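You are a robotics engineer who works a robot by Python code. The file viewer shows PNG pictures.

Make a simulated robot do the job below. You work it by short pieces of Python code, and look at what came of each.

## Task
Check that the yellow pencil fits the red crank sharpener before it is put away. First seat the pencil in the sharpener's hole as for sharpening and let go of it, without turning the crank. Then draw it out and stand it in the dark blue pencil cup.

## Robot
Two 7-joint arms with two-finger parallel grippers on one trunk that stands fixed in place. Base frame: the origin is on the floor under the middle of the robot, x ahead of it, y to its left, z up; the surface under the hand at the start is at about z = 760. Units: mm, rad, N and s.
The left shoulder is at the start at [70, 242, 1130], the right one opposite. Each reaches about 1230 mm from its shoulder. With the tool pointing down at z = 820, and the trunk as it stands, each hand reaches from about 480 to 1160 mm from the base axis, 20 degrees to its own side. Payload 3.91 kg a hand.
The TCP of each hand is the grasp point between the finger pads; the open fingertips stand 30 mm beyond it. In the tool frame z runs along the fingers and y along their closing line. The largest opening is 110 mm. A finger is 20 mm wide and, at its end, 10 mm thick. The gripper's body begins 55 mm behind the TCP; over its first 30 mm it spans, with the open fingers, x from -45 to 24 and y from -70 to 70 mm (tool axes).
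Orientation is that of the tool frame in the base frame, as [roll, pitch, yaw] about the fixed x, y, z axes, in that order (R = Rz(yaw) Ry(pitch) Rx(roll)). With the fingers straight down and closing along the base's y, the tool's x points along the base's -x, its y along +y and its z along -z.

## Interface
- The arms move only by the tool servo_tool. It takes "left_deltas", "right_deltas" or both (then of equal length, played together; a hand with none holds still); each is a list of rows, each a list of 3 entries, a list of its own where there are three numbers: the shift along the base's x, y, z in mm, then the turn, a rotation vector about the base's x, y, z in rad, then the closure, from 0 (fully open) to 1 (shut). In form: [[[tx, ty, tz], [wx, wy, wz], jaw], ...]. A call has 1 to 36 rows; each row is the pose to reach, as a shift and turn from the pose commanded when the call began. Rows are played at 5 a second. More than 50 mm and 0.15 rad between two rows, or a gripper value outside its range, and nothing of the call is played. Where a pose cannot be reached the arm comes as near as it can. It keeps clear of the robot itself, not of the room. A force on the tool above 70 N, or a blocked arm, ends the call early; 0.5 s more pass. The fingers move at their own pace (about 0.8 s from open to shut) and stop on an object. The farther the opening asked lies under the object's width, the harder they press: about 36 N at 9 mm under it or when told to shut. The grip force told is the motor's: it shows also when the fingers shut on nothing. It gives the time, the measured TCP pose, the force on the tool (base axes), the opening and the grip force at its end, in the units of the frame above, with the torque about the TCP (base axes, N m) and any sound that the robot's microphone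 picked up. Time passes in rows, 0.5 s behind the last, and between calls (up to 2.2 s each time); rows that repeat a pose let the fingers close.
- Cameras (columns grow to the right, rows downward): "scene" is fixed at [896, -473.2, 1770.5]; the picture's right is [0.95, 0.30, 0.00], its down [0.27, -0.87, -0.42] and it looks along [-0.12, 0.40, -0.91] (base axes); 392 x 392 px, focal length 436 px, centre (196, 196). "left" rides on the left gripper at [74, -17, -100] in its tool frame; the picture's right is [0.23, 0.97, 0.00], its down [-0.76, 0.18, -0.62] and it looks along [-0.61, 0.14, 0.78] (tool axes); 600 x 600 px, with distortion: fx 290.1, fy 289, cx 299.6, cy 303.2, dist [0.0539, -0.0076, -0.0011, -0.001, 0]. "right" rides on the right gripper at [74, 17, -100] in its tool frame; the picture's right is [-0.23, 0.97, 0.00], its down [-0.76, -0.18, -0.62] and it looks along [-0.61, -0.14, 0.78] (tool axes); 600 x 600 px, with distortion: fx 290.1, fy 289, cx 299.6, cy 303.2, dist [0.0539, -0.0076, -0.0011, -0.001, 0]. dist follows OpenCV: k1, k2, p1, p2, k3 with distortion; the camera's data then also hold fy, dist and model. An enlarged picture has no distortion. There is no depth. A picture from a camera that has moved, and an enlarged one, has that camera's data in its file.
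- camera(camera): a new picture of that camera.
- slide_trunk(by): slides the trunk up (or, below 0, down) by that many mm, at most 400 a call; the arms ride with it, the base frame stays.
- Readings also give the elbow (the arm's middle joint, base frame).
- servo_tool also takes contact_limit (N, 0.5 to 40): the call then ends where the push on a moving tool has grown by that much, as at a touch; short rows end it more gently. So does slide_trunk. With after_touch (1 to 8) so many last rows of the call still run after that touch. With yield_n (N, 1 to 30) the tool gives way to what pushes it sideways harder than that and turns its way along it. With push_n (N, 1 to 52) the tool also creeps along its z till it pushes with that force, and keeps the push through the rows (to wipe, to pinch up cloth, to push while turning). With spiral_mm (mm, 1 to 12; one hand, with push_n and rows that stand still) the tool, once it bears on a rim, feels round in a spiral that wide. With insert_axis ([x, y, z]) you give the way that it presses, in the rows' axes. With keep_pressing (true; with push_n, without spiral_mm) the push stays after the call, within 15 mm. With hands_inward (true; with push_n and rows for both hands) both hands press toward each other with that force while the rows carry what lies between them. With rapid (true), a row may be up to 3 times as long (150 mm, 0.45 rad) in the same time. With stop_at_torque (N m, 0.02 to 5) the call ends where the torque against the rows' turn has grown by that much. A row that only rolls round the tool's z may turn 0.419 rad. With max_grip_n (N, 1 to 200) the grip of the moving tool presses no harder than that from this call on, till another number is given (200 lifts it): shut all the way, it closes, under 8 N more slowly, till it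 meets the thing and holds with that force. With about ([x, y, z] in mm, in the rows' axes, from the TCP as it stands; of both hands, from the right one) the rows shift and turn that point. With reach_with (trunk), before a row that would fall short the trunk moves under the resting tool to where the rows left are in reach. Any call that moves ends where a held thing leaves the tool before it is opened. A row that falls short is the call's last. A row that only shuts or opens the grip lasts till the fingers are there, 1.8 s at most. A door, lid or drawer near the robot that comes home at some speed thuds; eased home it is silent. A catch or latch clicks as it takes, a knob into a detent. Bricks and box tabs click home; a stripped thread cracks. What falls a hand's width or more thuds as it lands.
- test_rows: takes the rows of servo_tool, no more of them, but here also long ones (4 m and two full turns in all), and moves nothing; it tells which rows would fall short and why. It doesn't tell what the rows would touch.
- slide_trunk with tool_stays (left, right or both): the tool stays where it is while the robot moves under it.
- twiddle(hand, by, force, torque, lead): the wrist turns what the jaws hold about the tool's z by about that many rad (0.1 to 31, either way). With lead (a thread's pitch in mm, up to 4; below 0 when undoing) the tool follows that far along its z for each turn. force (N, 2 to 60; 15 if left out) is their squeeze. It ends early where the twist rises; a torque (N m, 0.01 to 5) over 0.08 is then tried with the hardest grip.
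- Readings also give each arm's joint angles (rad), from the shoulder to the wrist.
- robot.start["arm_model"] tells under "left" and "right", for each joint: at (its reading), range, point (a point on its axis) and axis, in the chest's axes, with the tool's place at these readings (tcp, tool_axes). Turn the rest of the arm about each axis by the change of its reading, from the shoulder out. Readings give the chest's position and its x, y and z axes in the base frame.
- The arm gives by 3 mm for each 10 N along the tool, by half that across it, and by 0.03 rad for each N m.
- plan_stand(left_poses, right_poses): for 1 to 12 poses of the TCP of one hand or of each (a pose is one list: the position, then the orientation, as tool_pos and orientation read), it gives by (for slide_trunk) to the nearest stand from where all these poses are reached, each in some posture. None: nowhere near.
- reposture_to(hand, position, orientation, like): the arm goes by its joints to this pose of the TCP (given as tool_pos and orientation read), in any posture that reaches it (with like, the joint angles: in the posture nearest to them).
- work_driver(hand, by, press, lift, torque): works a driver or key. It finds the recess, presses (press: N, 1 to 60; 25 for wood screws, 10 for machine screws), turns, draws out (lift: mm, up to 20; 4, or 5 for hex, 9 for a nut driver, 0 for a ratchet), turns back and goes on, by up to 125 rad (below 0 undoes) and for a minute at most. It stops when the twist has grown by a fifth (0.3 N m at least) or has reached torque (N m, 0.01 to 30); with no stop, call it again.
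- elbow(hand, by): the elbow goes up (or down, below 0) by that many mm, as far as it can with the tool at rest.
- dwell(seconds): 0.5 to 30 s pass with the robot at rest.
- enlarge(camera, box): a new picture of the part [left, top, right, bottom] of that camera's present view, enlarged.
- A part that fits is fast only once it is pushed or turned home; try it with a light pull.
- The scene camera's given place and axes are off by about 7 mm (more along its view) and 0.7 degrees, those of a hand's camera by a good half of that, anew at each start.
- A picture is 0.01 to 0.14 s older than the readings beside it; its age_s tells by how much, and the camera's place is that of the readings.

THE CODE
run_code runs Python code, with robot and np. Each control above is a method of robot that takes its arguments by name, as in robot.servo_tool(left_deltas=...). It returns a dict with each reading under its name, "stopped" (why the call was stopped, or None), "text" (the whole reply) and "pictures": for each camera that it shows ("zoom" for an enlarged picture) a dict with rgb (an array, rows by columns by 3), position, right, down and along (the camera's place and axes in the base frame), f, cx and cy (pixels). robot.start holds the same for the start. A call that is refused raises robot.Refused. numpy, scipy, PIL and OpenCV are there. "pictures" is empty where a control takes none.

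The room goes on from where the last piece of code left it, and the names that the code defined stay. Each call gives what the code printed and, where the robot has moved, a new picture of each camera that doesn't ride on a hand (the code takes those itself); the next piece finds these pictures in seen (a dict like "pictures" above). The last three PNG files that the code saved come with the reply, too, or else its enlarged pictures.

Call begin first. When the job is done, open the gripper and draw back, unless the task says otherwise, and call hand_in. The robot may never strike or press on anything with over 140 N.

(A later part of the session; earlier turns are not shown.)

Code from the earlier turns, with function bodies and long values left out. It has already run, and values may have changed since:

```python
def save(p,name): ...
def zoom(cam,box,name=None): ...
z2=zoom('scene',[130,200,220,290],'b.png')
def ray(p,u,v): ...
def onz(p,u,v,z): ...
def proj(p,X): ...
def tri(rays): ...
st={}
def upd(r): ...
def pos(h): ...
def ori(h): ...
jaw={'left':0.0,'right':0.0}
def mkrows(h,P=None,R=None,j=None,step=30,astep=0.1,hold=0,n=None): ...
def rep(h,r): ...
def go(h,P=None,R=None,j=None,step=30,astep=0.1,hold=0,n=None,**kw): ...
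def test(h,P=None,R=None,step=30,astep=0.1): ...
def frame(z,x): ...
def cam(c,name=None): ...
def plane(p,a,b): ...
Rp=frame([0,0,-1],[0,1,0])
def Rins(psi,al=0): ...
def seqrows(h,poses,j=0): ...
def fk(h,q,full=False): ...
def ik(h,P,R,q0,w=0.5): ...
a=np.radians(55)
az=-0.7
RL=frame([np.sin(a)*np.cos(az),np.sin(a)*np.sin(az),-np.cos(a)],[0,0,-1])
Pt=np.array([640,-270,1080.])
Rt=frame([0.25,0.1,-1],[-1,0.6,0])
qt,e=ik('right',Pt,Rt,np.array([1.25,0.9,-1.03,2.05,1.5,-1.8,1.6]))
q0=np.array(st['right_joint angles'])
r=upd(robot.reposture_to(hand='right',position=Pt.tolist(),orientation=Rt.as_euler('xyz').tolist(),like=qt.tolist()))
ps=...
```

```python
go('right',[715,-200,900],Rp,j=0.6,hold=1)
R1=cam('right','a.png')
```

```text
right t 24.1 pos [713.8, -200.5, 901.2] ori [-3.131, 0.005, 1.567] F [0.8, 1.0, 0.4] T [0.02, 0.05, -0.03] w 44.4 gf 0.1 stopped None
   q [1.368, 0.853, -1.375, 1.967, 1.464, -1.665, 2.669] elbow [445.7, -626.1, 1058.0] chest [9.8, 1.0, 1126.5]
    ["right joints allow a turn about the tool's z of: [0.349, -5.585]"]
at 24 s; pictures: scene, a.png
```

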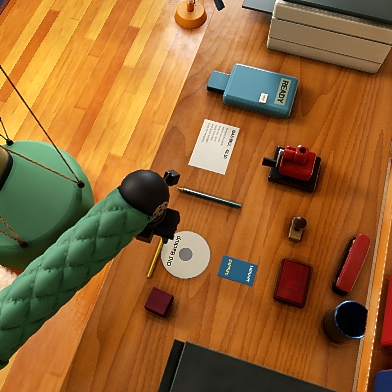

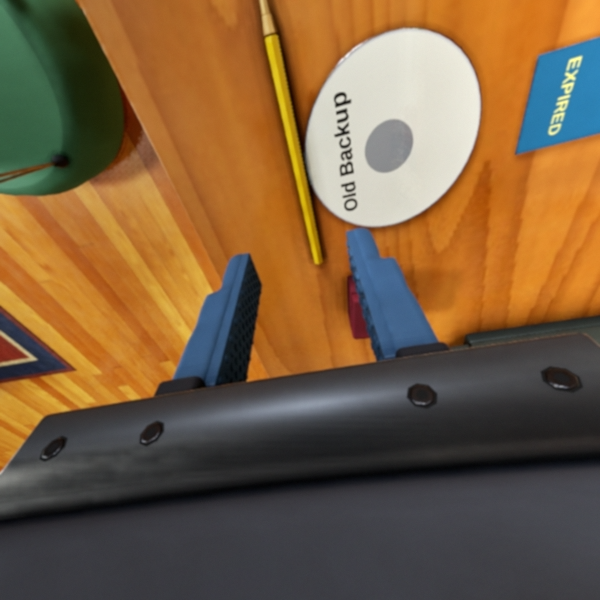

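```python
print('butt',onz(R1,319,263,764),'shoulder',onz(R1,270,35,764))
print(tri([ray(R1,319,263),ray(z2,163/2,668/2)]),tri([ray(R1,270,35),ray(z2,348/2,168/2)]),tri([ray(R1,389,146),ray(z2,485/2,474/2)]))
def T(h,v): return pos(h)+ori(h).apply(v)
w=st['right_grip_width']/2
for v in ([10,w,30],[-10,w,30],[10,-w,30],[-10,-w,30]): print(v,proj(R1,T('right',v)))
Rz=zoom('right',[220,180,400,360],'a.png')
for v in ([10,w,30],[-10,w,30],[10,-w,30],[-10,-w,30]): print(v,2*proj(Rz,T('right',v)))
for uv in [(306,150),(315,195),(330,212),(350,224),(375,227)]: print('cd edge',onz(R1,*uv,761))
```

```text
butt [ 716.269 -268.002  764.   ] shoulder [ 717.425 -110.027  764.   ]
(array([ 715.936, -265.985,  767.572]), [0.5949040246448771, 0.5949040246448609]) (array([ 715.297, -109.98 ,  754.546]), [1.598870769955675, 1.5988707699556834]) (array([ 782.151, -186.078,  761.413]), [2.243914021904424, 2.243914021904454])
[10, 22.2, 30] [337.866 235.58 ]
[-10, 22.2, 30] [343.452 269.984]
[10, -22.2, 30] [250.457 254.244]
[-10, -22.2, 30] [262.675 285.83 ]
[10, 22.2, 30] [786.09  366.356]
[-10, 22.2, 30] [823.905 596.07 ]
[10, -22.2, 30] [203.13  491.145]
[-10, -22.2, 30] [283.984 702.277]
cd edge [ 724.956 -173.232  761.   ]
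cd edge [ 725.001 -206.454  761.   ]
cd edge [ 734.508 -223.128  761.   ]
cd edge [ 749.562 -237.619  761.   ]
cd edge [ 770.287 -245.443  761.   ]
at 24 s; pictures: a.png
```

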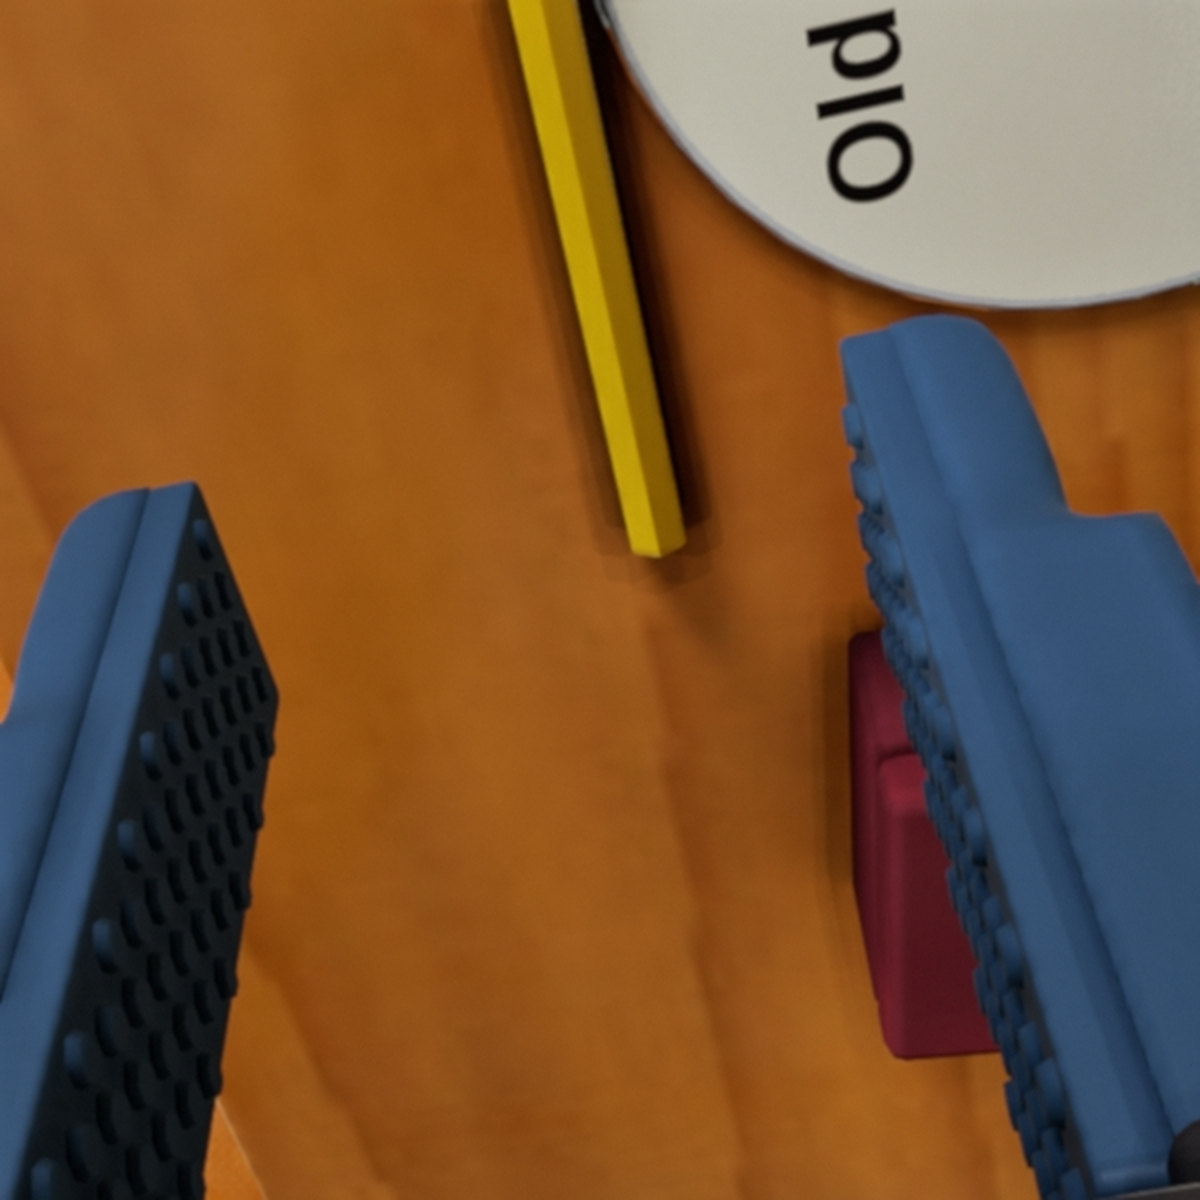

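```python
go('right',[715,-245,810],Rp,j=0.79,step=20,hold=1)
R2=cam('right','a.png')
Rz=zoom('right',[220,160,400,340],'b.png')
w=st['right_grip_width']/2
for v in ([10,w,30],[-10,w,30],[10,-w,30],[-10,-w,30]): print(v,2*proj(Rz,T('right',v)))
```

```text
right t 26.7 pos [716.5, -246.7, 811.0] ori [3.136, 0.002, 1.576] F [0.6, -0.6, -0.1] T [-0.01, -0.01, -0.02] w 23.3 gf 0.0 stopped None
   q [1.255, 0.918, -1.415, 1.941, 1.347, -1.543, 2.576] elbow [414.3, -649.9, 1023.2] chest [8.2, 1.5, 1128.5]
    ["right joints allow a turn about the tool's z of: [0.349, -5.585]"]
[10, 11.65, 30] [639.503 529.366]
[-10, 11.65, 30] [689.13 756.38]
[10, -11.65, 30] [330.98  595.404]
[-10, -11.65, 30] [403.514 812.454]
at 27 s; pictures: scene, a.png, b.png
```

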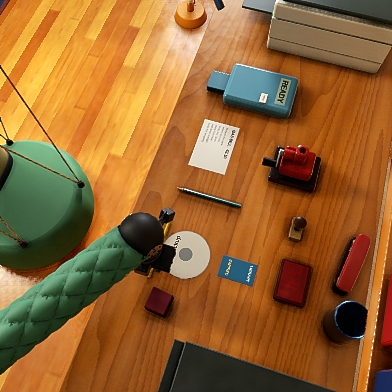

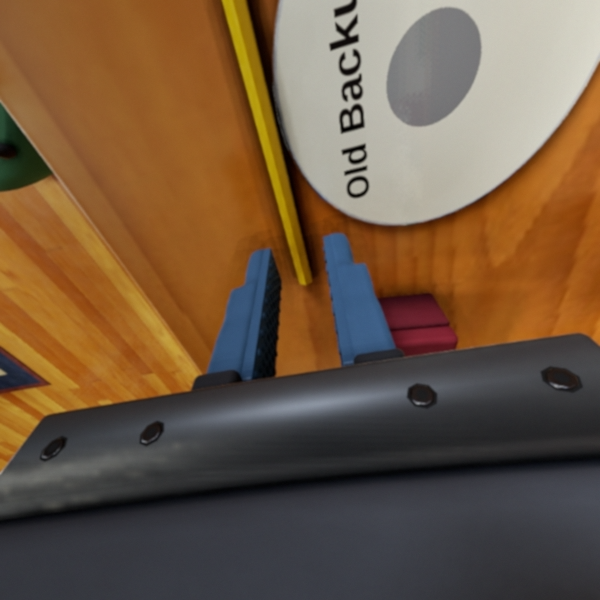

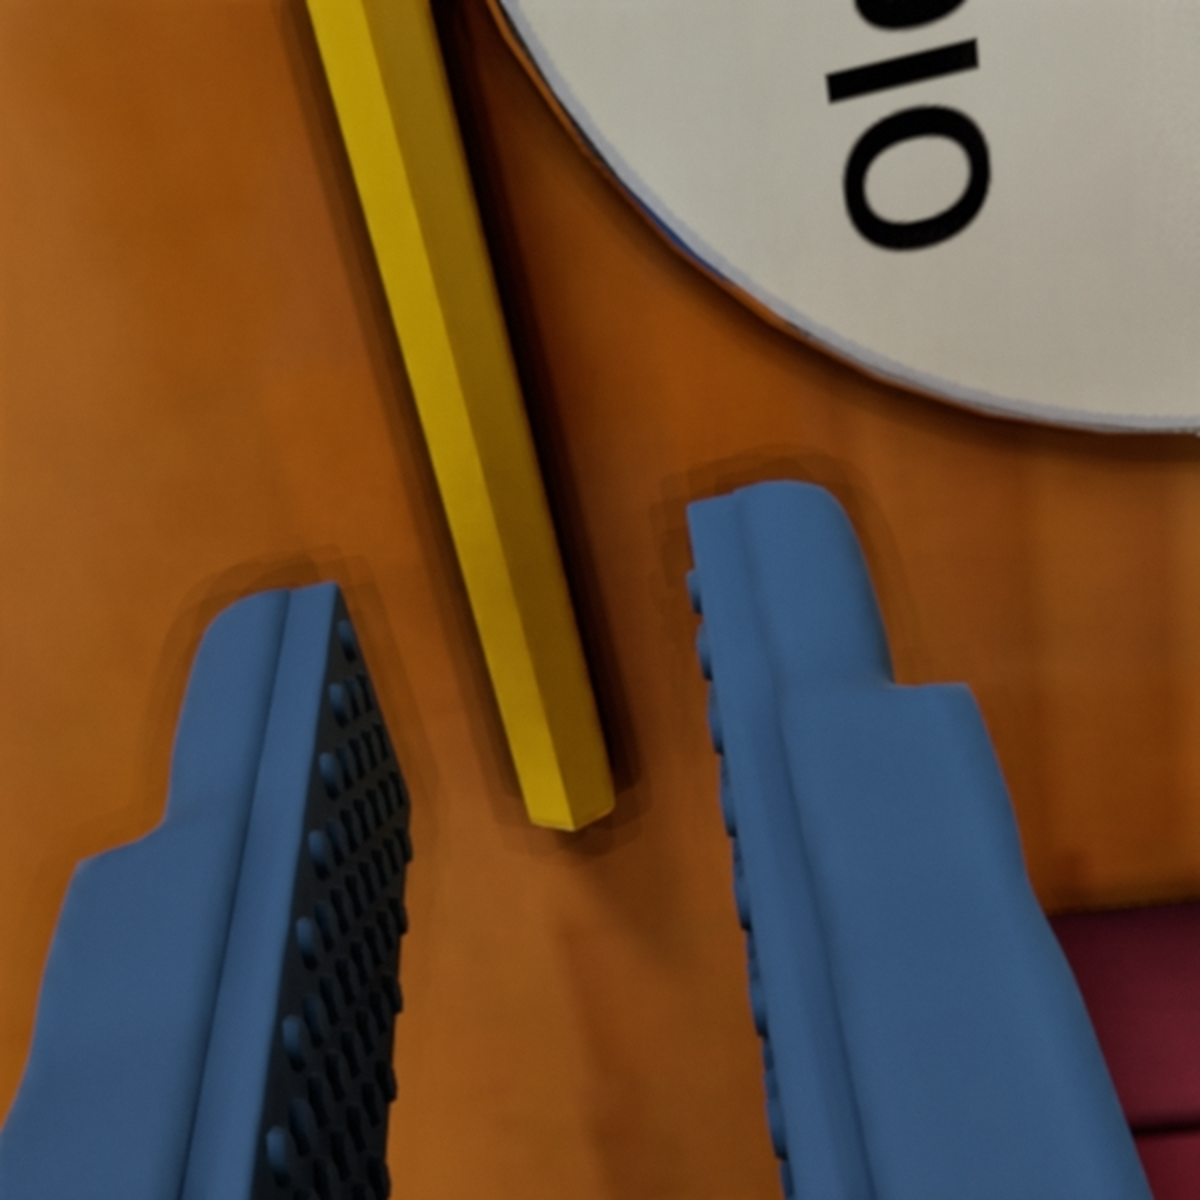

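```python
print(onz(Rz,(570-27)/2,(815+15)/2,764),onz(Rz,(372-27)/2,15/2,764))
def rel(h,d,w=(0,0,0),j=None,n=1,hold=0,**kw):
    jj=jaw[h] if j is None else j
    rows=[[(np.array(d,float)*(i+1)/n).tolist(),(np.array(w,float)*(i+1)/n).tolist(),float(jj)] for i in range(n)]
    rows+=[rows[-1]]*hold
    r=upd(robot.servo_tool(**{h+'_deltas':rows},**kw)); jaw[h]=jj; rep(h,r); return r
rel('right',[-0.7,2,-14],n=3)
rel('right',[0,0,-12],n=12,contact_limit=3)
```

```text
[ 713.177 -272.693  764.   ] [ 714.977 -202.302  764.   ]
right t 27.7 pos [716.2, -243.3, 795.2] ori [3.136, 0.002, 1.576] F [1.0, 0.3, -0.5] T [0.01, -0.01, -0.02] w 23.3 gf 0.0 stopped None
   q [1.248, 0.913, -1.436, 1.934, 1.333, -1.52, 2.58] elbow [414.4, -647.3, 1025.5] chest [9.0, 1.1, 1130.2]
    ["right joints allow a turn about the tool's z of: [0.349, -5.585]"]
right t 29.7 pos [716.9, -243.2, 790.7] ori [3.137, 0.002, 1.578] F [0.6, -1.4, 0.4] T [-0.05, 0.02, 0.0] w 23.3 gf 0.1 stopped stopped in row 8 (right hand): the force on the tool changed by as much as was asked; the commanded pose now lies on the row's line, as far along as the tool got
   q [1.243, 0.911, -1.436, 1.93, 1.328, -1.517, 2.578] elbow [413.7, -649.2, 1017.4] chest [8.9, 1.1, 1130.1]
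    ["right joints allow a turn about the tool's z of: [0.349, -5.585]", "stopped in row 8 (right hand): the force on the tool changed by as much as was asked; the commanded pose now lies on the row's line, as far along as the tool got"]
at 30 s; pictures: scene
```

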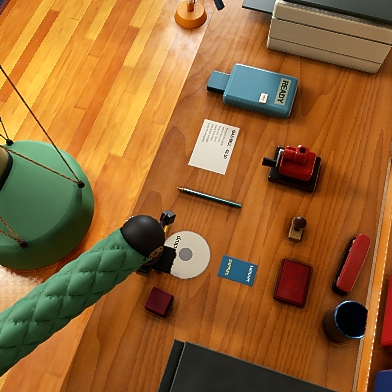

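```python
Rz=zoom('right',[220,160,400,340],'b.png')
w=st['right_grip_width']/2
for v in ([10,0,26.5],[-10,0,26.5],[40,0,26.5]): print(v,2*proj(Rz,T('right',v))+[27,-15])
r=upd(robot.dwell(seconds=1));rep('right',r)
```

```text
[10, 0, 26.5] [514.184 556.354]
[-10, 0, 26.5] [575.51  780.899]
[40, 0, 26.5] [399.343 135.872]
right t 30.7 pos [716.9, -243.1, 790.7] ori [3.136, 0.002, 1.578] F [-0.3, -1.6, 0.6] T [-0.02, 0.02, 0.05] w 23.3 gf 0.1 stopped None
   q [1.243, 0.911, -1.436, 1.932, 1.328, -1.517, 2.578] elbow [413.7, -649.2, 1017.4] chest [8.9, 1.1, 1130.1]
at 31 s; pictures: scene, b.png
```

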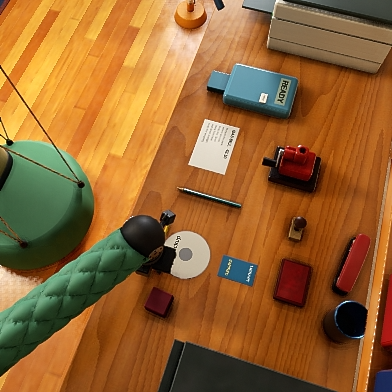

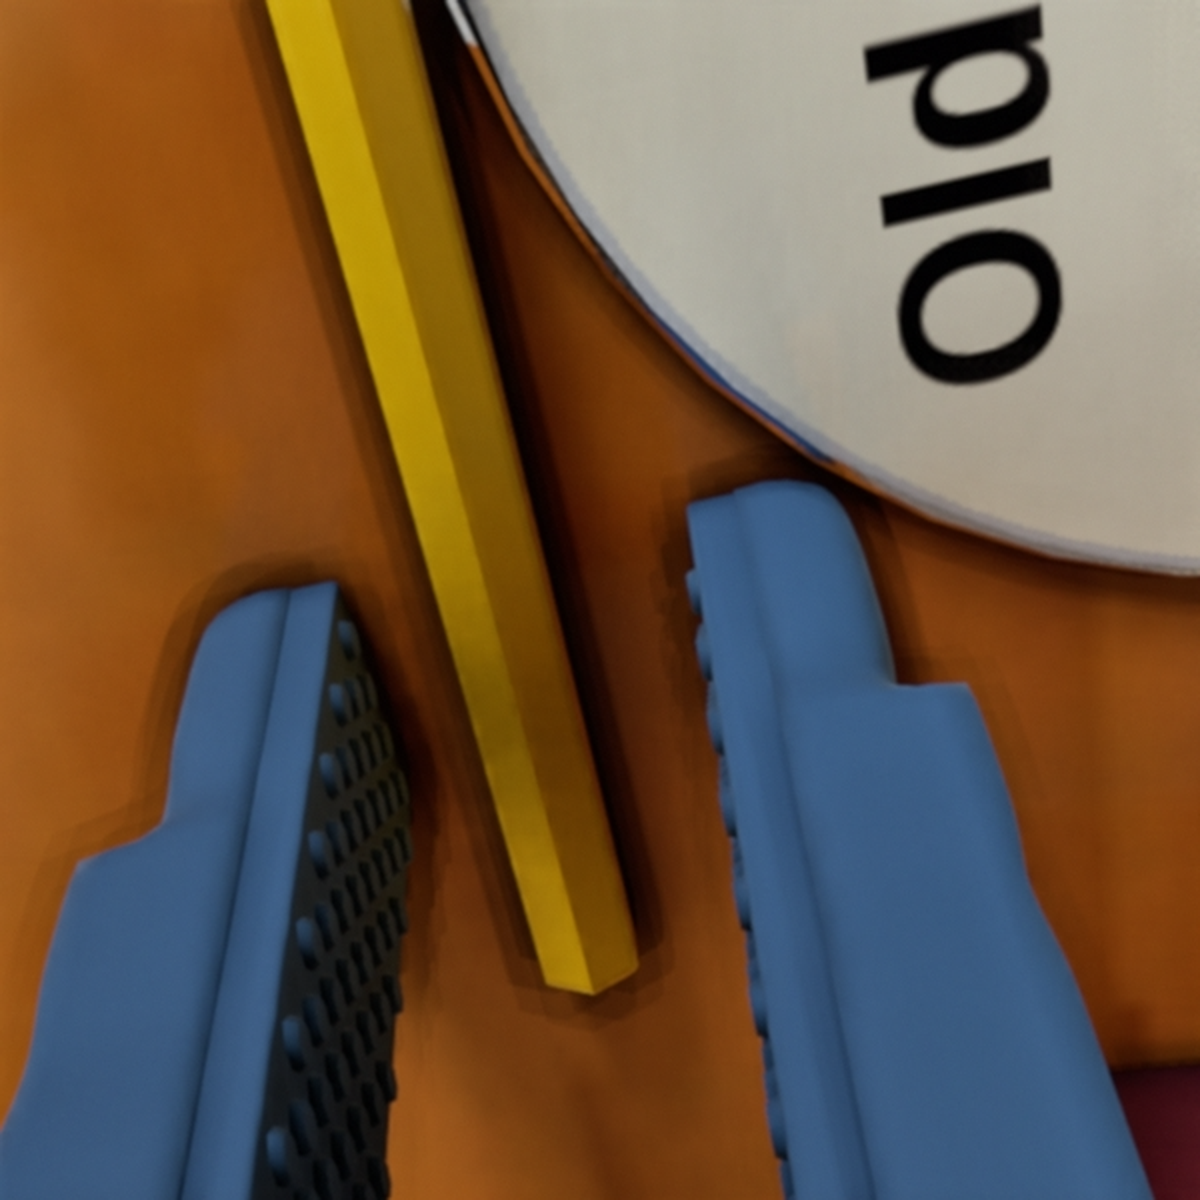

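```python
rel('right',[-2,0,0.4],n=2)
rel('right',[0,0,0],j=1.0,hold=5,max_grip_n=30)
Rz=zoom('right',[220,160,400,340],'a.png')
rel('right',[0,0,40],n=5)
R3=cam('right','b.png')
```

```text
right t 31.3 pos [713.8, -243.8, 789.6] ori [3.135, 0.002, 1.577] F [0.5, -0.6, -0.2] T [-0.01, -0.01, -0.02] w 23.3 gf 0.0 stopped None
   q [1.241, 0.915, -1.436, 1.937, 1.326, -1.517, 2.581] elbow [411.1, -647.7, 1016.9] chest [8.9, 1.2, 1130.1]
    ["right joints allow a turn about the tool's z of: [0.349, -5.585]"]
right t 33.3 pos [713.6, -243.6, 789.6] ori [3.134, 0.001, 1.576] F [0.5, -0.4, 0.6] T [0.0, -0.01, 0.06] w 6.1 gf 33.4 stopped None
   q [1.241, 0.915, -1.436, 1.939, 1.321, -1.515, 2.583] elbow [409.8, -648.3, 1017.2] chest [8.9, 1.1, 1130.1]
    ["right joints allow a turn about the tool's z of: [0.349, -5.585]"]
right t 34.8 pos [712.5, -243.6, 829.8] ori [3.134, 0.001, 1.576] F [0.3, -0.2, 0.2] T [0.02, 0.01, 0.0] w 6.1 gf 33.7 stopped None
   q [1.274, 0.923, -1.401, 1.962, 1.365, -1.566, 2.588] elbow [414.0, -650.3, 1033.5] chest [8.9, 1.2, 1130.1]
    ["right joints allow a turn about the tool's z of: [0.349, -5.585]"]
at 35 s; pictures: scene, a.png, b.png
```

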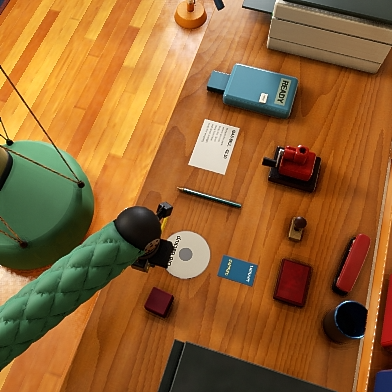

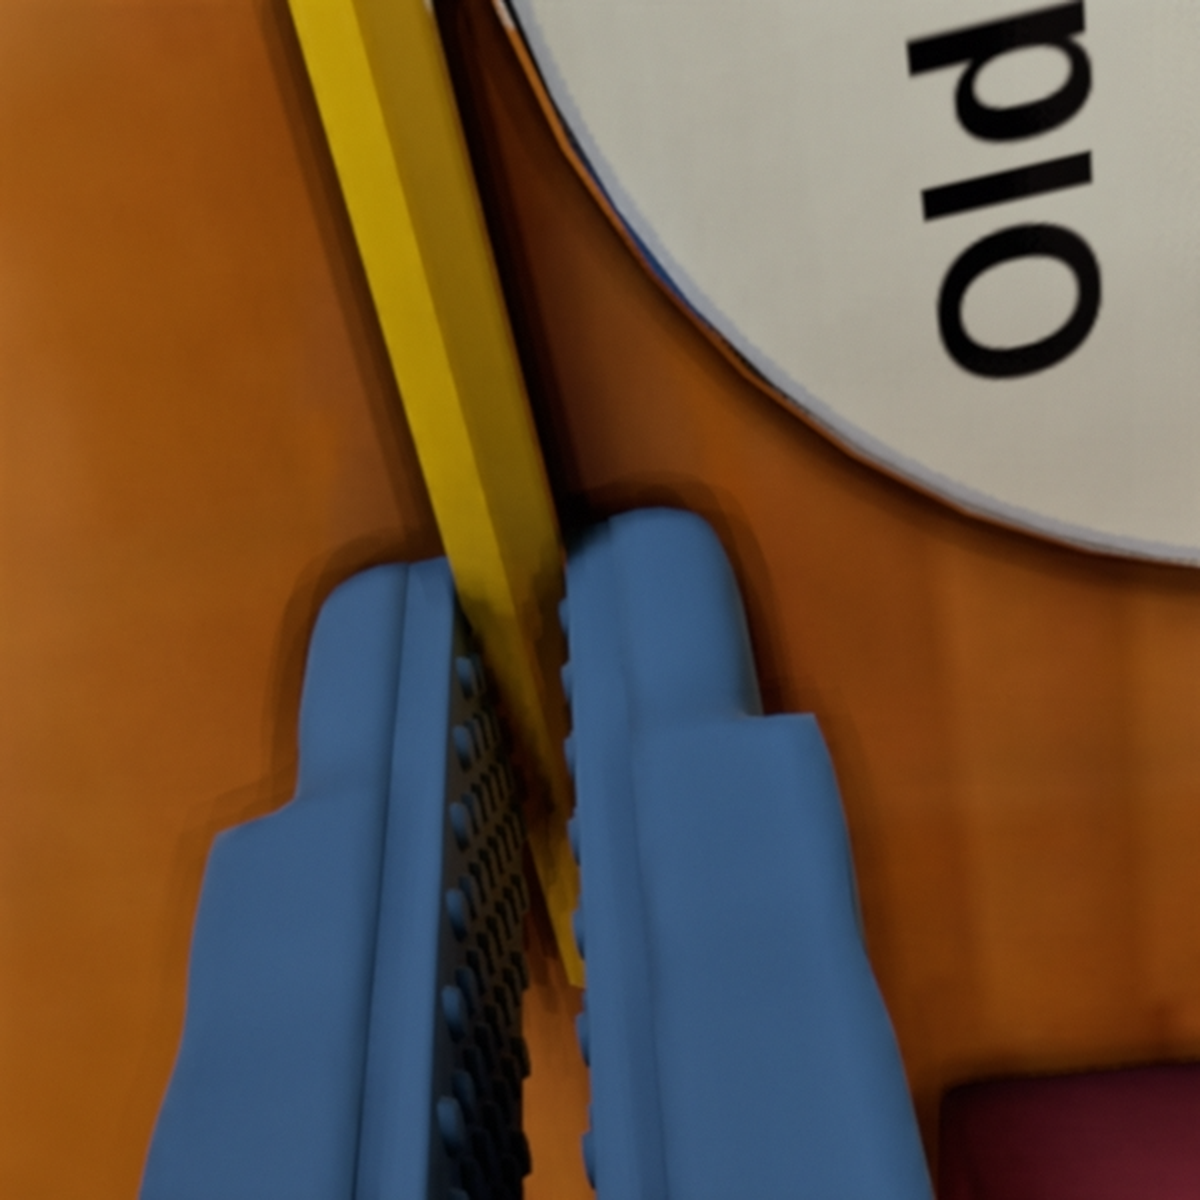

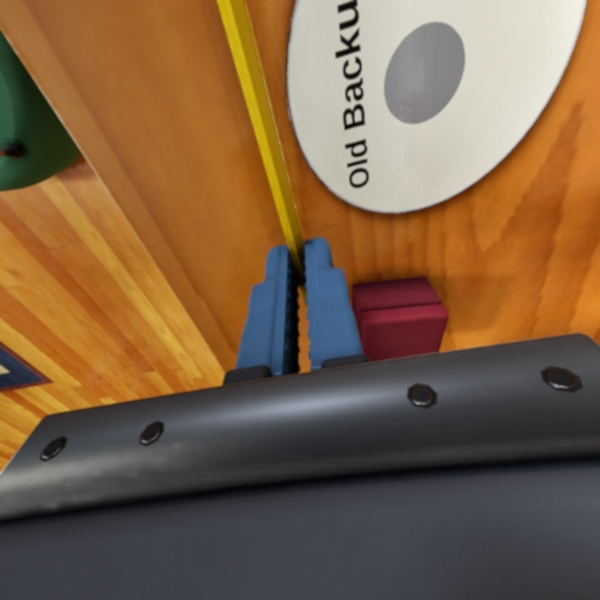

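```python
go('right',[715,-235,1000],step=30)
test('right',[850,-100,1080],Rins(0.35))
go('right',[850,-100,1080],Rins(0.35),astep=0.08)
R4=cam('right','a.png')
```

```text
right t 36.5 pos [714.2, -233.4, 999.1] ori [3.131, 0.001, 1.578] F [0.3, 0.0, -0.5] T [-0.01, -0.01, 0.01] w 6.1 gf 33.2 stopped None
   q [1.457, 0.901, -1.299, 1.97, 1.562, -1.759, 2.623] elbow [435.8, -644.2, 1098.4] chest [9.7, 1.5, 1129.2]
    ["right joints allow a turn about the tool's z of: [0.349, -5.585]"]
every row is in reach
right t 42.8 pos [851.6, -101.5, 1081.6] ori [2.57, 1.563, 2.921] F [-0.2, -0.7, 0.0] T [0.02, -0.02, -0.02] w 6.1 gf 33.3 stopped None
   q [1.59, 0.841, -1.691, 2.059, -0.126, -0.874, 1.705] elbow [457.3, -619.2, 1139.8] chest [10.3, 2.5, 1135.4]
    ["right joints allow a turn about the tool's z of: [3.316, -5.411]"]
at 43 s; pictures: scene, a.png
```

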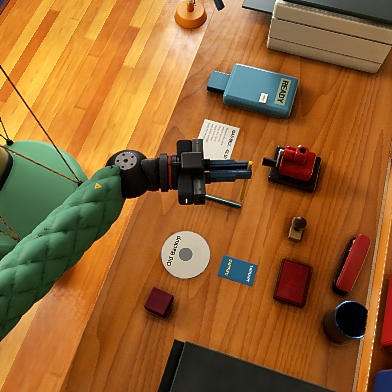

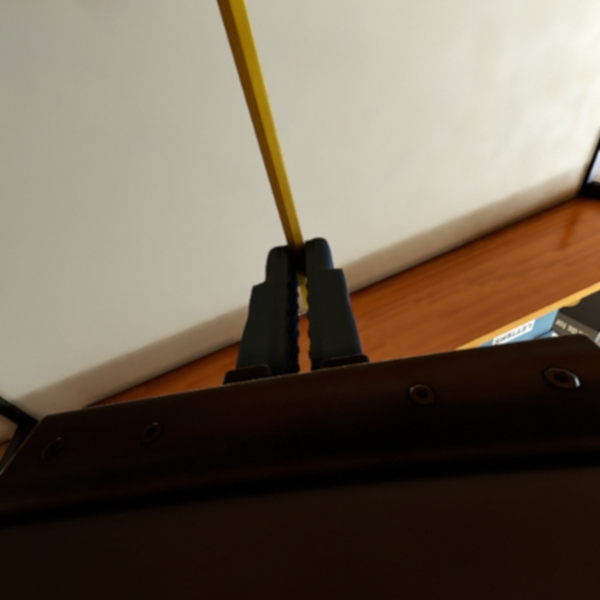

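```python
a=np.radians(55);az=-0.75
RL=frame([np.sin(a)*np.cos(az),np.sin(a)*np.sin(az),-np.cos(a)],[0,0,-1])
PL=np.array([745,340,985])+RL.apply([-74,17,100]);print(PL)
test('left',PL,RL)
go('left',PL,RL)
test('right',[955,99,1072],Rins(0.35))
go('right',[955,99,1072],Rins(0.35),step=20,hold=1)
L3=cam('left','a.png')
```

```text
[847.581 267.67  988.26 ]
every row is in reach
left t 44.5 pos [845.5, 269.2, 987.4] ori [-3.134, 0.962, 2.401] F [-0.4, 1.1, 0.5] T [-0.01, -0.01, 0.03] w 109.8 gf 0.0 stopped None
   q [1.173, 1.059, -1.129, 1.902, 1.363, -0.747, 0.061] elbow [346.3, 698.2, 1036.3] chest [11.3, 1.6, 1135.0]
    ["left joints allow a turn about the tool's z of: [2.967, -2.967]"]
every row is in reach
right t 47.6 pos [956.1, 99.3, 1072.7] ori [1.308, 1.569, 1.654] F [0.1, 0.2, 1.1] T [-0.01, -0.01, 0.0] w 6.1 gf 33.3 stopped None
   q [1.567, 0.421, -1.674, 1.677, -0.108, -0.916, 1.712] elbow [577.8, -432.7, 1132.7] chest [11.8, 2.4, 1137.7]
    ["right joints allow a turn about the tool's z of: [2.967, -5.585]"]
at 48 s; pictures: scene, a.png
```

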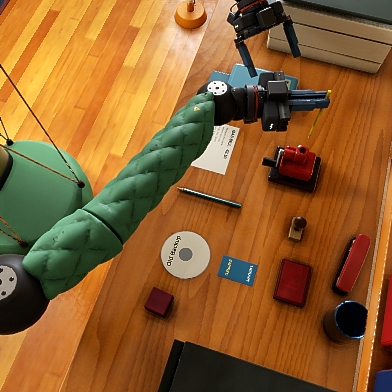

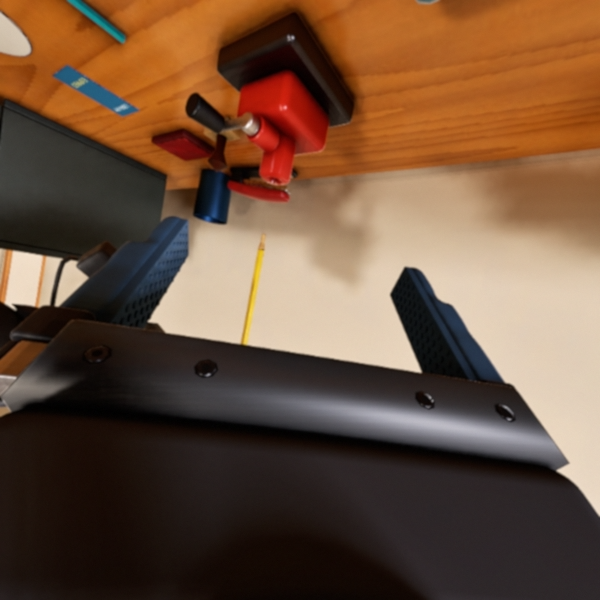

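```python
A=zoom('left',[170,150,370,350],'a.png')
B=zoom('scene',[275,85,355,165],'b.png')
for v in ([148,0,26.5],[40,0,26.5],[-26,0,26.5]): print(T('right',v),2*proj(A,T('right',v)),2*proj(B,T('right',v)))
H=np.array([979.66,108.4,872.9]);print(2*proj(A,H),2*proj(B,H))
```

```text
[981.007 108.552 924.713] [563.736 478.679] [328.596 527.328]
[ 981.024  108.359 1032.712] [ 459.303 1049.854] [450.036 250.988]
[ 981.033  108.241 1098.712] [ 396.937 1390.95 ] [538.391  49.933]
[609.194 195.856] [272.87 640.7 ]
at 48 s; pictures: a.png, b.png
```

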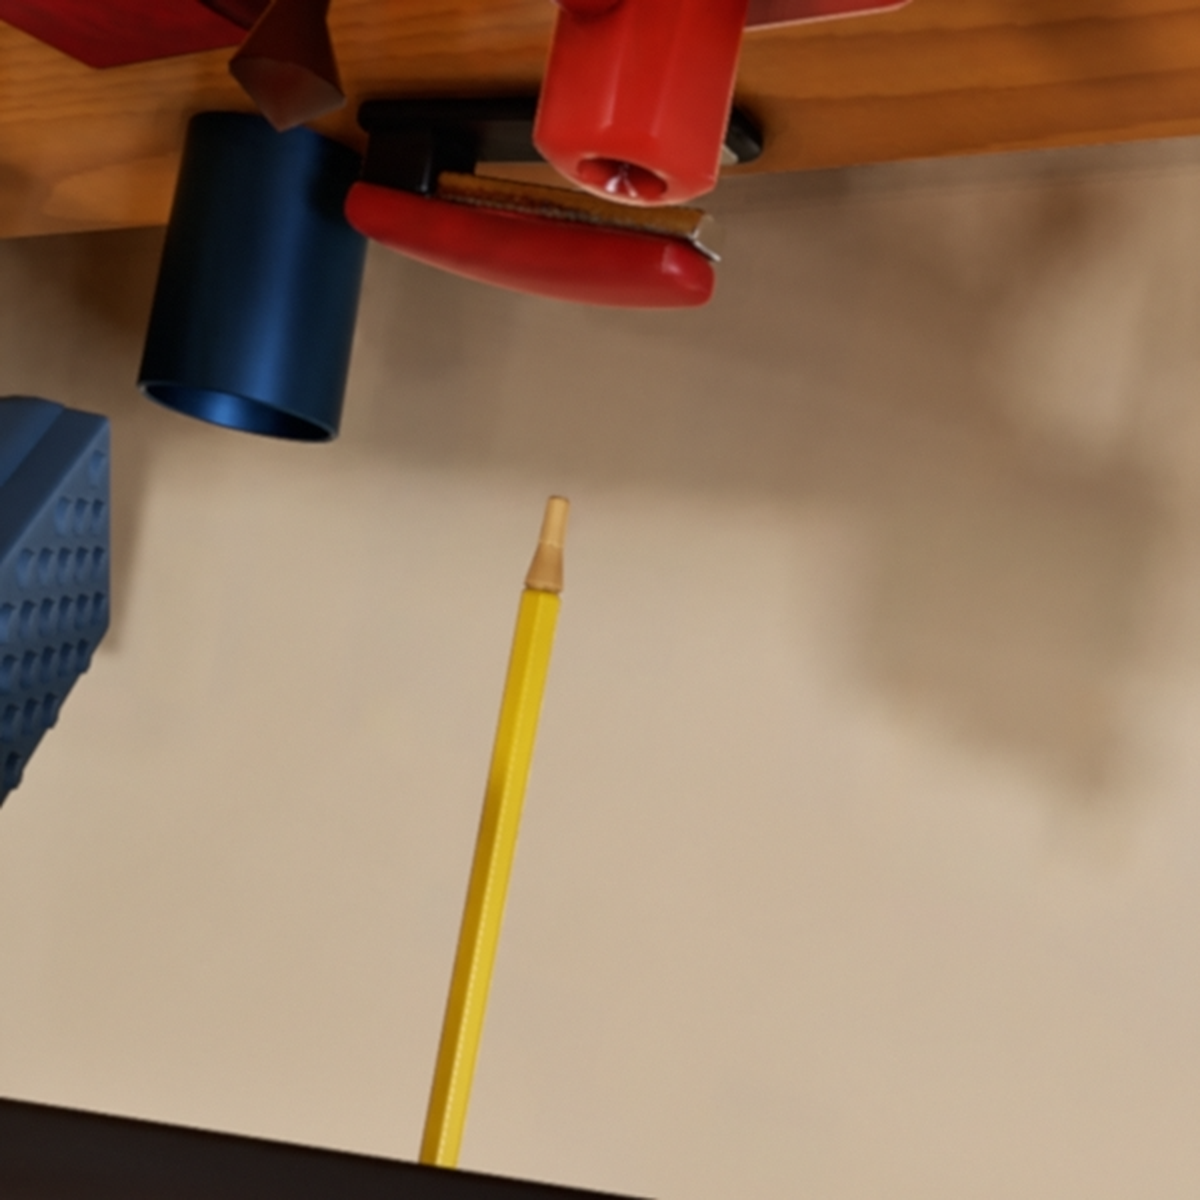

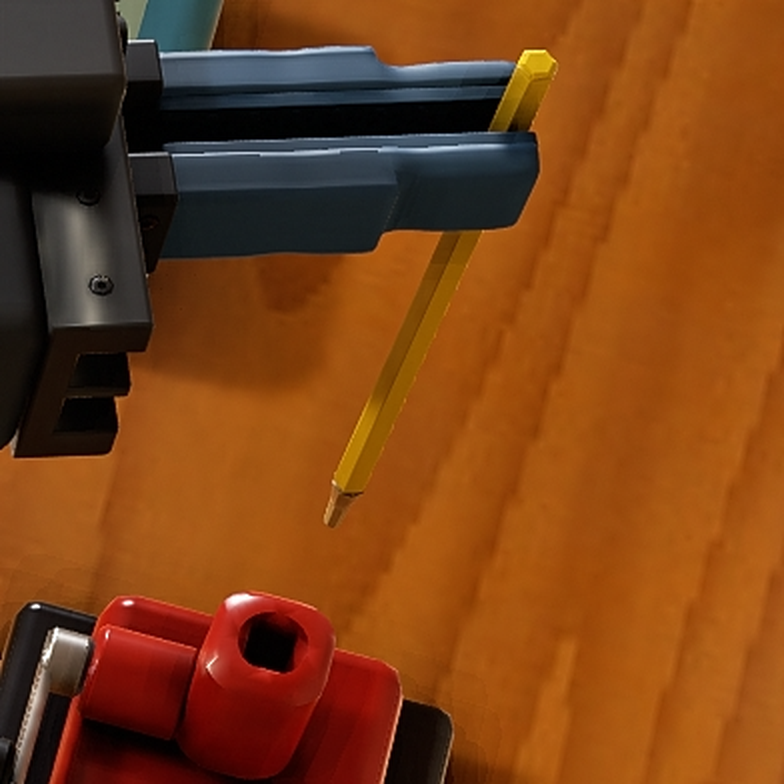

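```python
tip,e=tri([ray(A,560/2,497/2),ray(B,330/2,523/2)]);print('tip',tip,e)
sh,e=tri([ray(A,543/2,590/2),ray(B,348/2,485/2)]);print('shoulder',sh,e)
Hh,e=tri([ray(A,623/2,179/2),ray(B,273/2,641/2)]);print('hole',Hh,e)
n1,_=plane(A,(543/2,590/2),(438/2,1163/2));n2,_=plane(B,(348/2,485/2),(538/2,63/2))
d=np.cross(n1,n2);d/=np.linalg.norm(d);print('axis',d, 'tool x',ori('right').apply([1,0,0]))
```

```text
tip [981.045 107.937 927.862] [0.35799786334269734, 0.35799786334271877]
shoulder [981.338 107.405 945.119] [0.5383179726612801, 0.5383179726612374]
hole [980.102 110.482 869.666] [0.09630045401184305, 0.0963004540116802]
axis [ 0.005 -0.007  1.   ] tool x [-0.     0.002 -1.   ]
at 48 s; pictures: none, as the robot has not moved
```

```python
rel('right',[-0.9,2.5,-49],n=6,hold=1)
A=zoom('left',[225,140,325,240],'a.png')
B=zoom('scene',[270,115,335,180],'b.png')
print(2*proj(A,Hh),2*proj(B,Hh))
```

```text
right t 49.9 pos [954.9, 102.8, 1023.4] ori [1.272, 1.566, 1.62] F [0.2, -0.5, -0.1] T [-0.01, 0.03, -0.01] w 6.1 gf 33.1 stopped None
   q [1.497, 0.412, -1.674, 1.665, -0.19, -0.92, 1.74] elbow [579.3, -425.7, 1098.7] chest [11.8, 2.7, 1137.8]
    ["right joints allow a turn about the tool's z of: [2.967, -5.585]"]
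[586.654 484.37 ] [396.764 426.974]
at 50 s; pictures: scene, a.png, b.png
```

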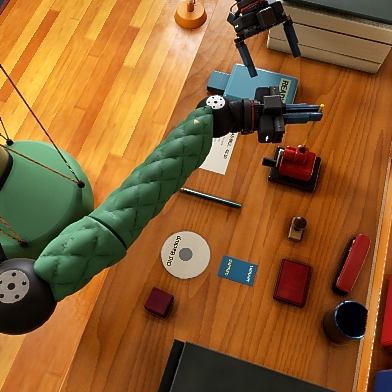

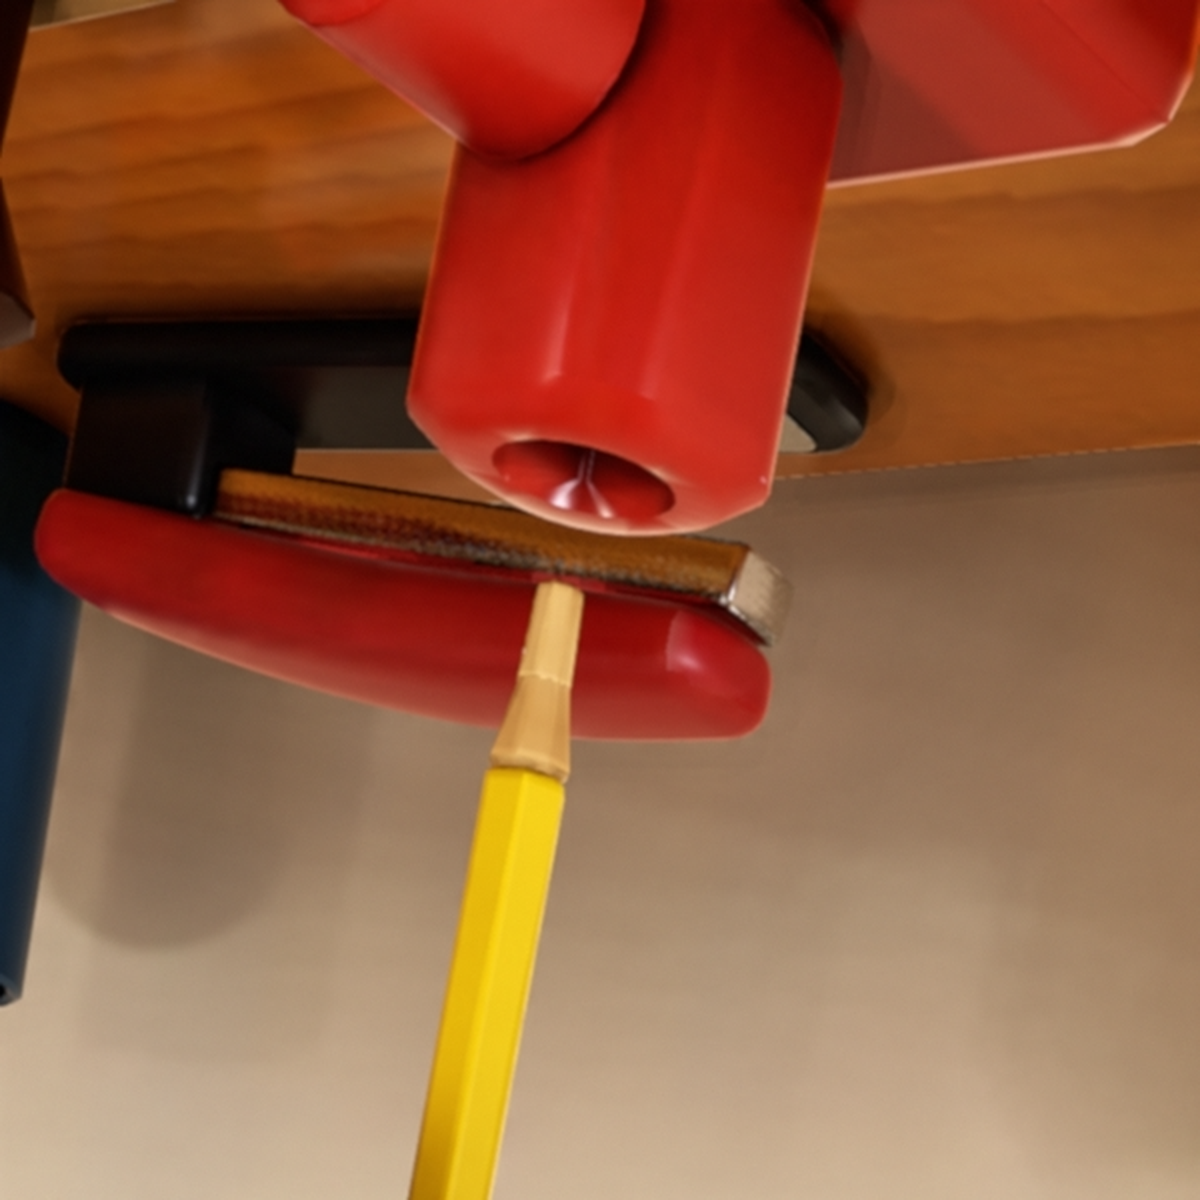

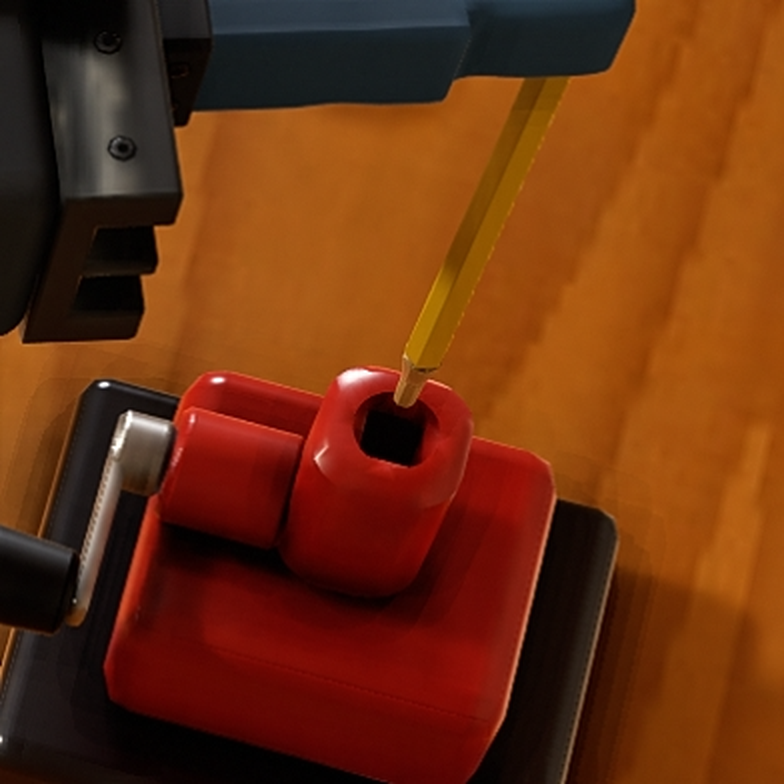

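```python
tip,e=tri([ray(A,561/2,586/2),ray(B,404/2,401/2)]);print('tip',tip,e)
Hh,e=tri([ray(A,584/2,480/2),ray(B,397/2,428/2)]);print('hole',Hh,e)
print('neck base',tri([ray(A,835/2,40/2),ray(B,283/2,545/2)]))
z_at=pos('right')[2]; print(z_at-(tip[2]-Hh[2]))
```

```text
tip [979.345 110.4   879.296] [0.05308953998704395, 0.05308953998731625]
hole [980.097 110.294 869.357] [0.18824739311222927, 0.1882473931122781]
neck base (array([977.838, 116.814, 822.107]), [12.96482970594409, 12.964829705944211])
1013.4606569037363
at 50 s; pictures: none, as the robot has not moved
```

```python
rel('right',[0.7,0,-3],n=2,hold=1)
rel('right',[0,0,-30],n=15,contact_limit=3)
A=zoom('left',[225,140,325,240],'a.png')
B=zoom('scene',[270,115,335,180],'b.png')
```

```text
right t 50.6 pos [953.8, 102.2, 1020.2] ori [1.359, 1.568, 1.708] F [0.1, 0.0, 1.5] T [0.01, -0.01, 0.01] w 6.1 gf 33.2 stopped None
   q [1.492, 0.412, -1.674, 1.662, -0.195, -0.918, 1.742] elbow [580.3, -423.8, 1094.4] chest [11.8, 2.7, 1137.8]
    ["right joints allow a turn about the tool's z of: [2.967, -5.585]"]
right t 54.3 pos [955.9, 101.1, 989.7] ori [1.292, 1.566, 1.639] F [-0.5, 0.3, -0.8] T [-0.03, -0.03, 0.01] w 6.1 gf 33.8 stopped None
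   q [1.466, 0.407, -1.691, 1.646, -0.244, -0.916, 1.777] elbow [578.2, -425.6, 1081.0] chest [11.7, 4.5, 1135.8]
    ["right joints allow a turn about the tool's z of: [2.967, -5.585]"]
at 54 s; pictures: scene, a.png, b.png
```

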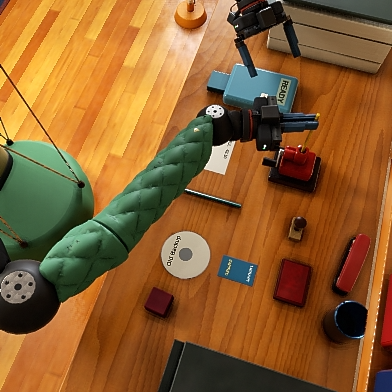

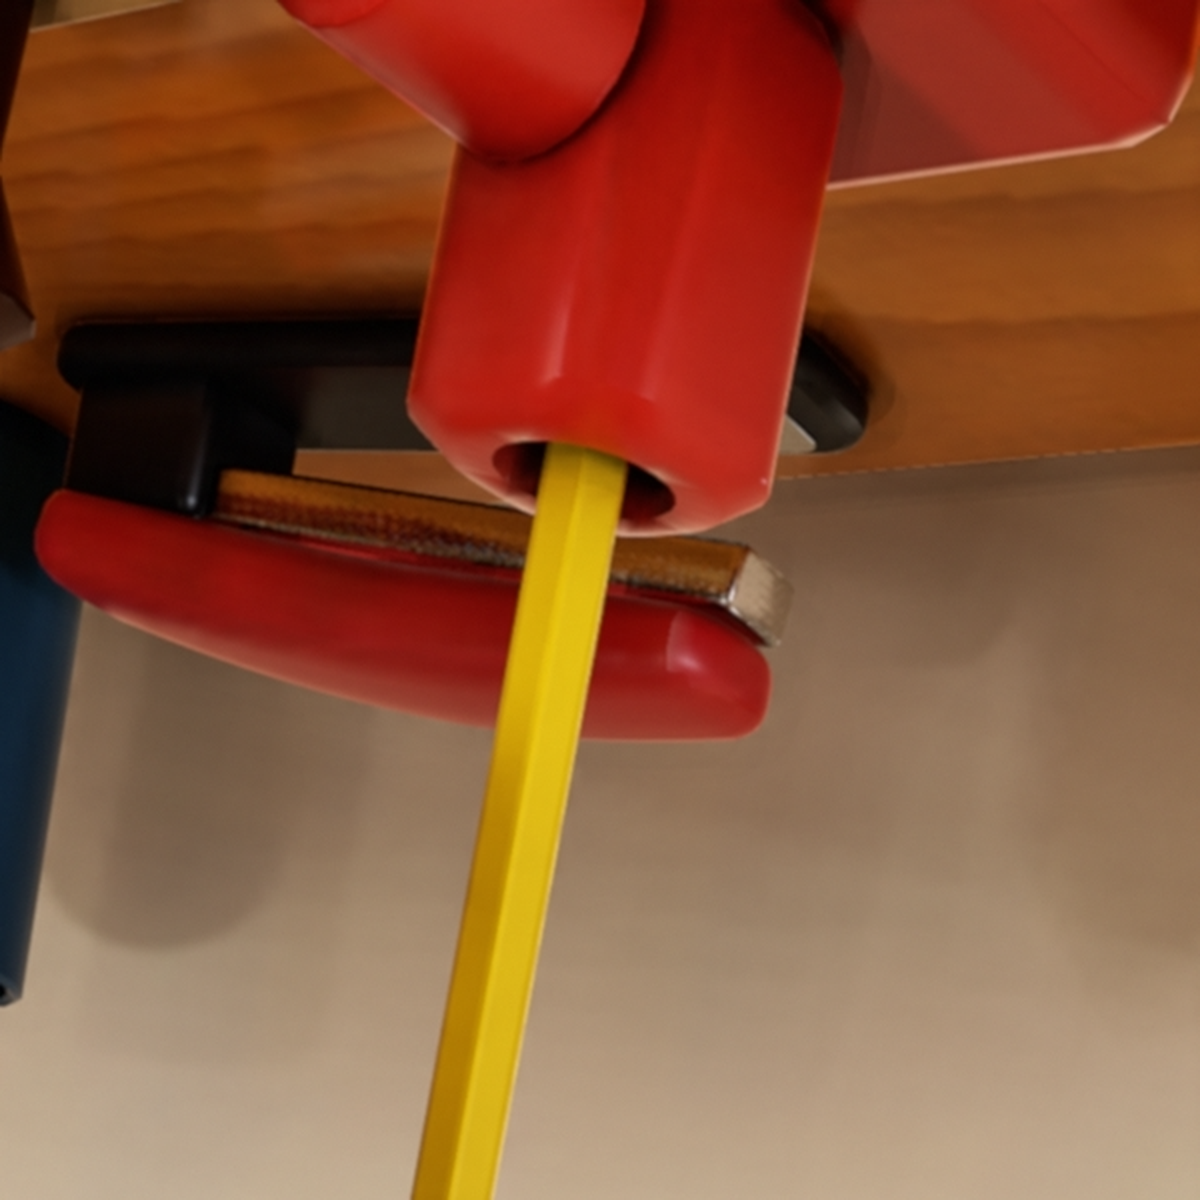

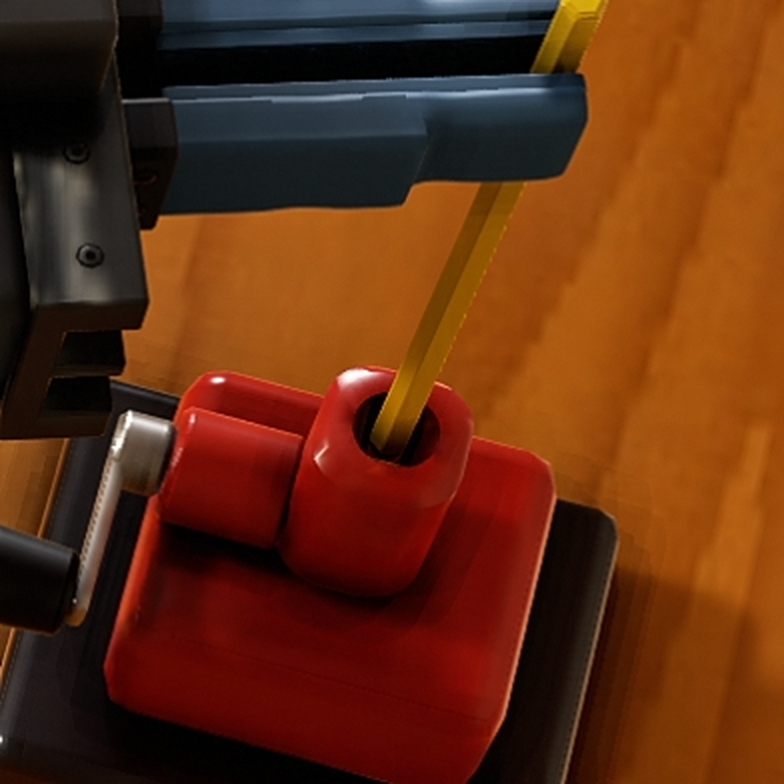

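```python
A=zoom('left',[0,50,300,350],'a.png')
C=T('right',[74,17,-100]);print(C,2*proj(A,C))
for dz in (10,20,30,40): print(dz,2*proj(A,C-[0,0,dz]))
```

```text
[856.055  83.433 915.647] [535.008 488.421]
10 [543.204 438.019]
20 [551.429 387.435]
30 [559.683 336.669]
40 [567.968 285.719]
at 54 s; pictures: a.png
```

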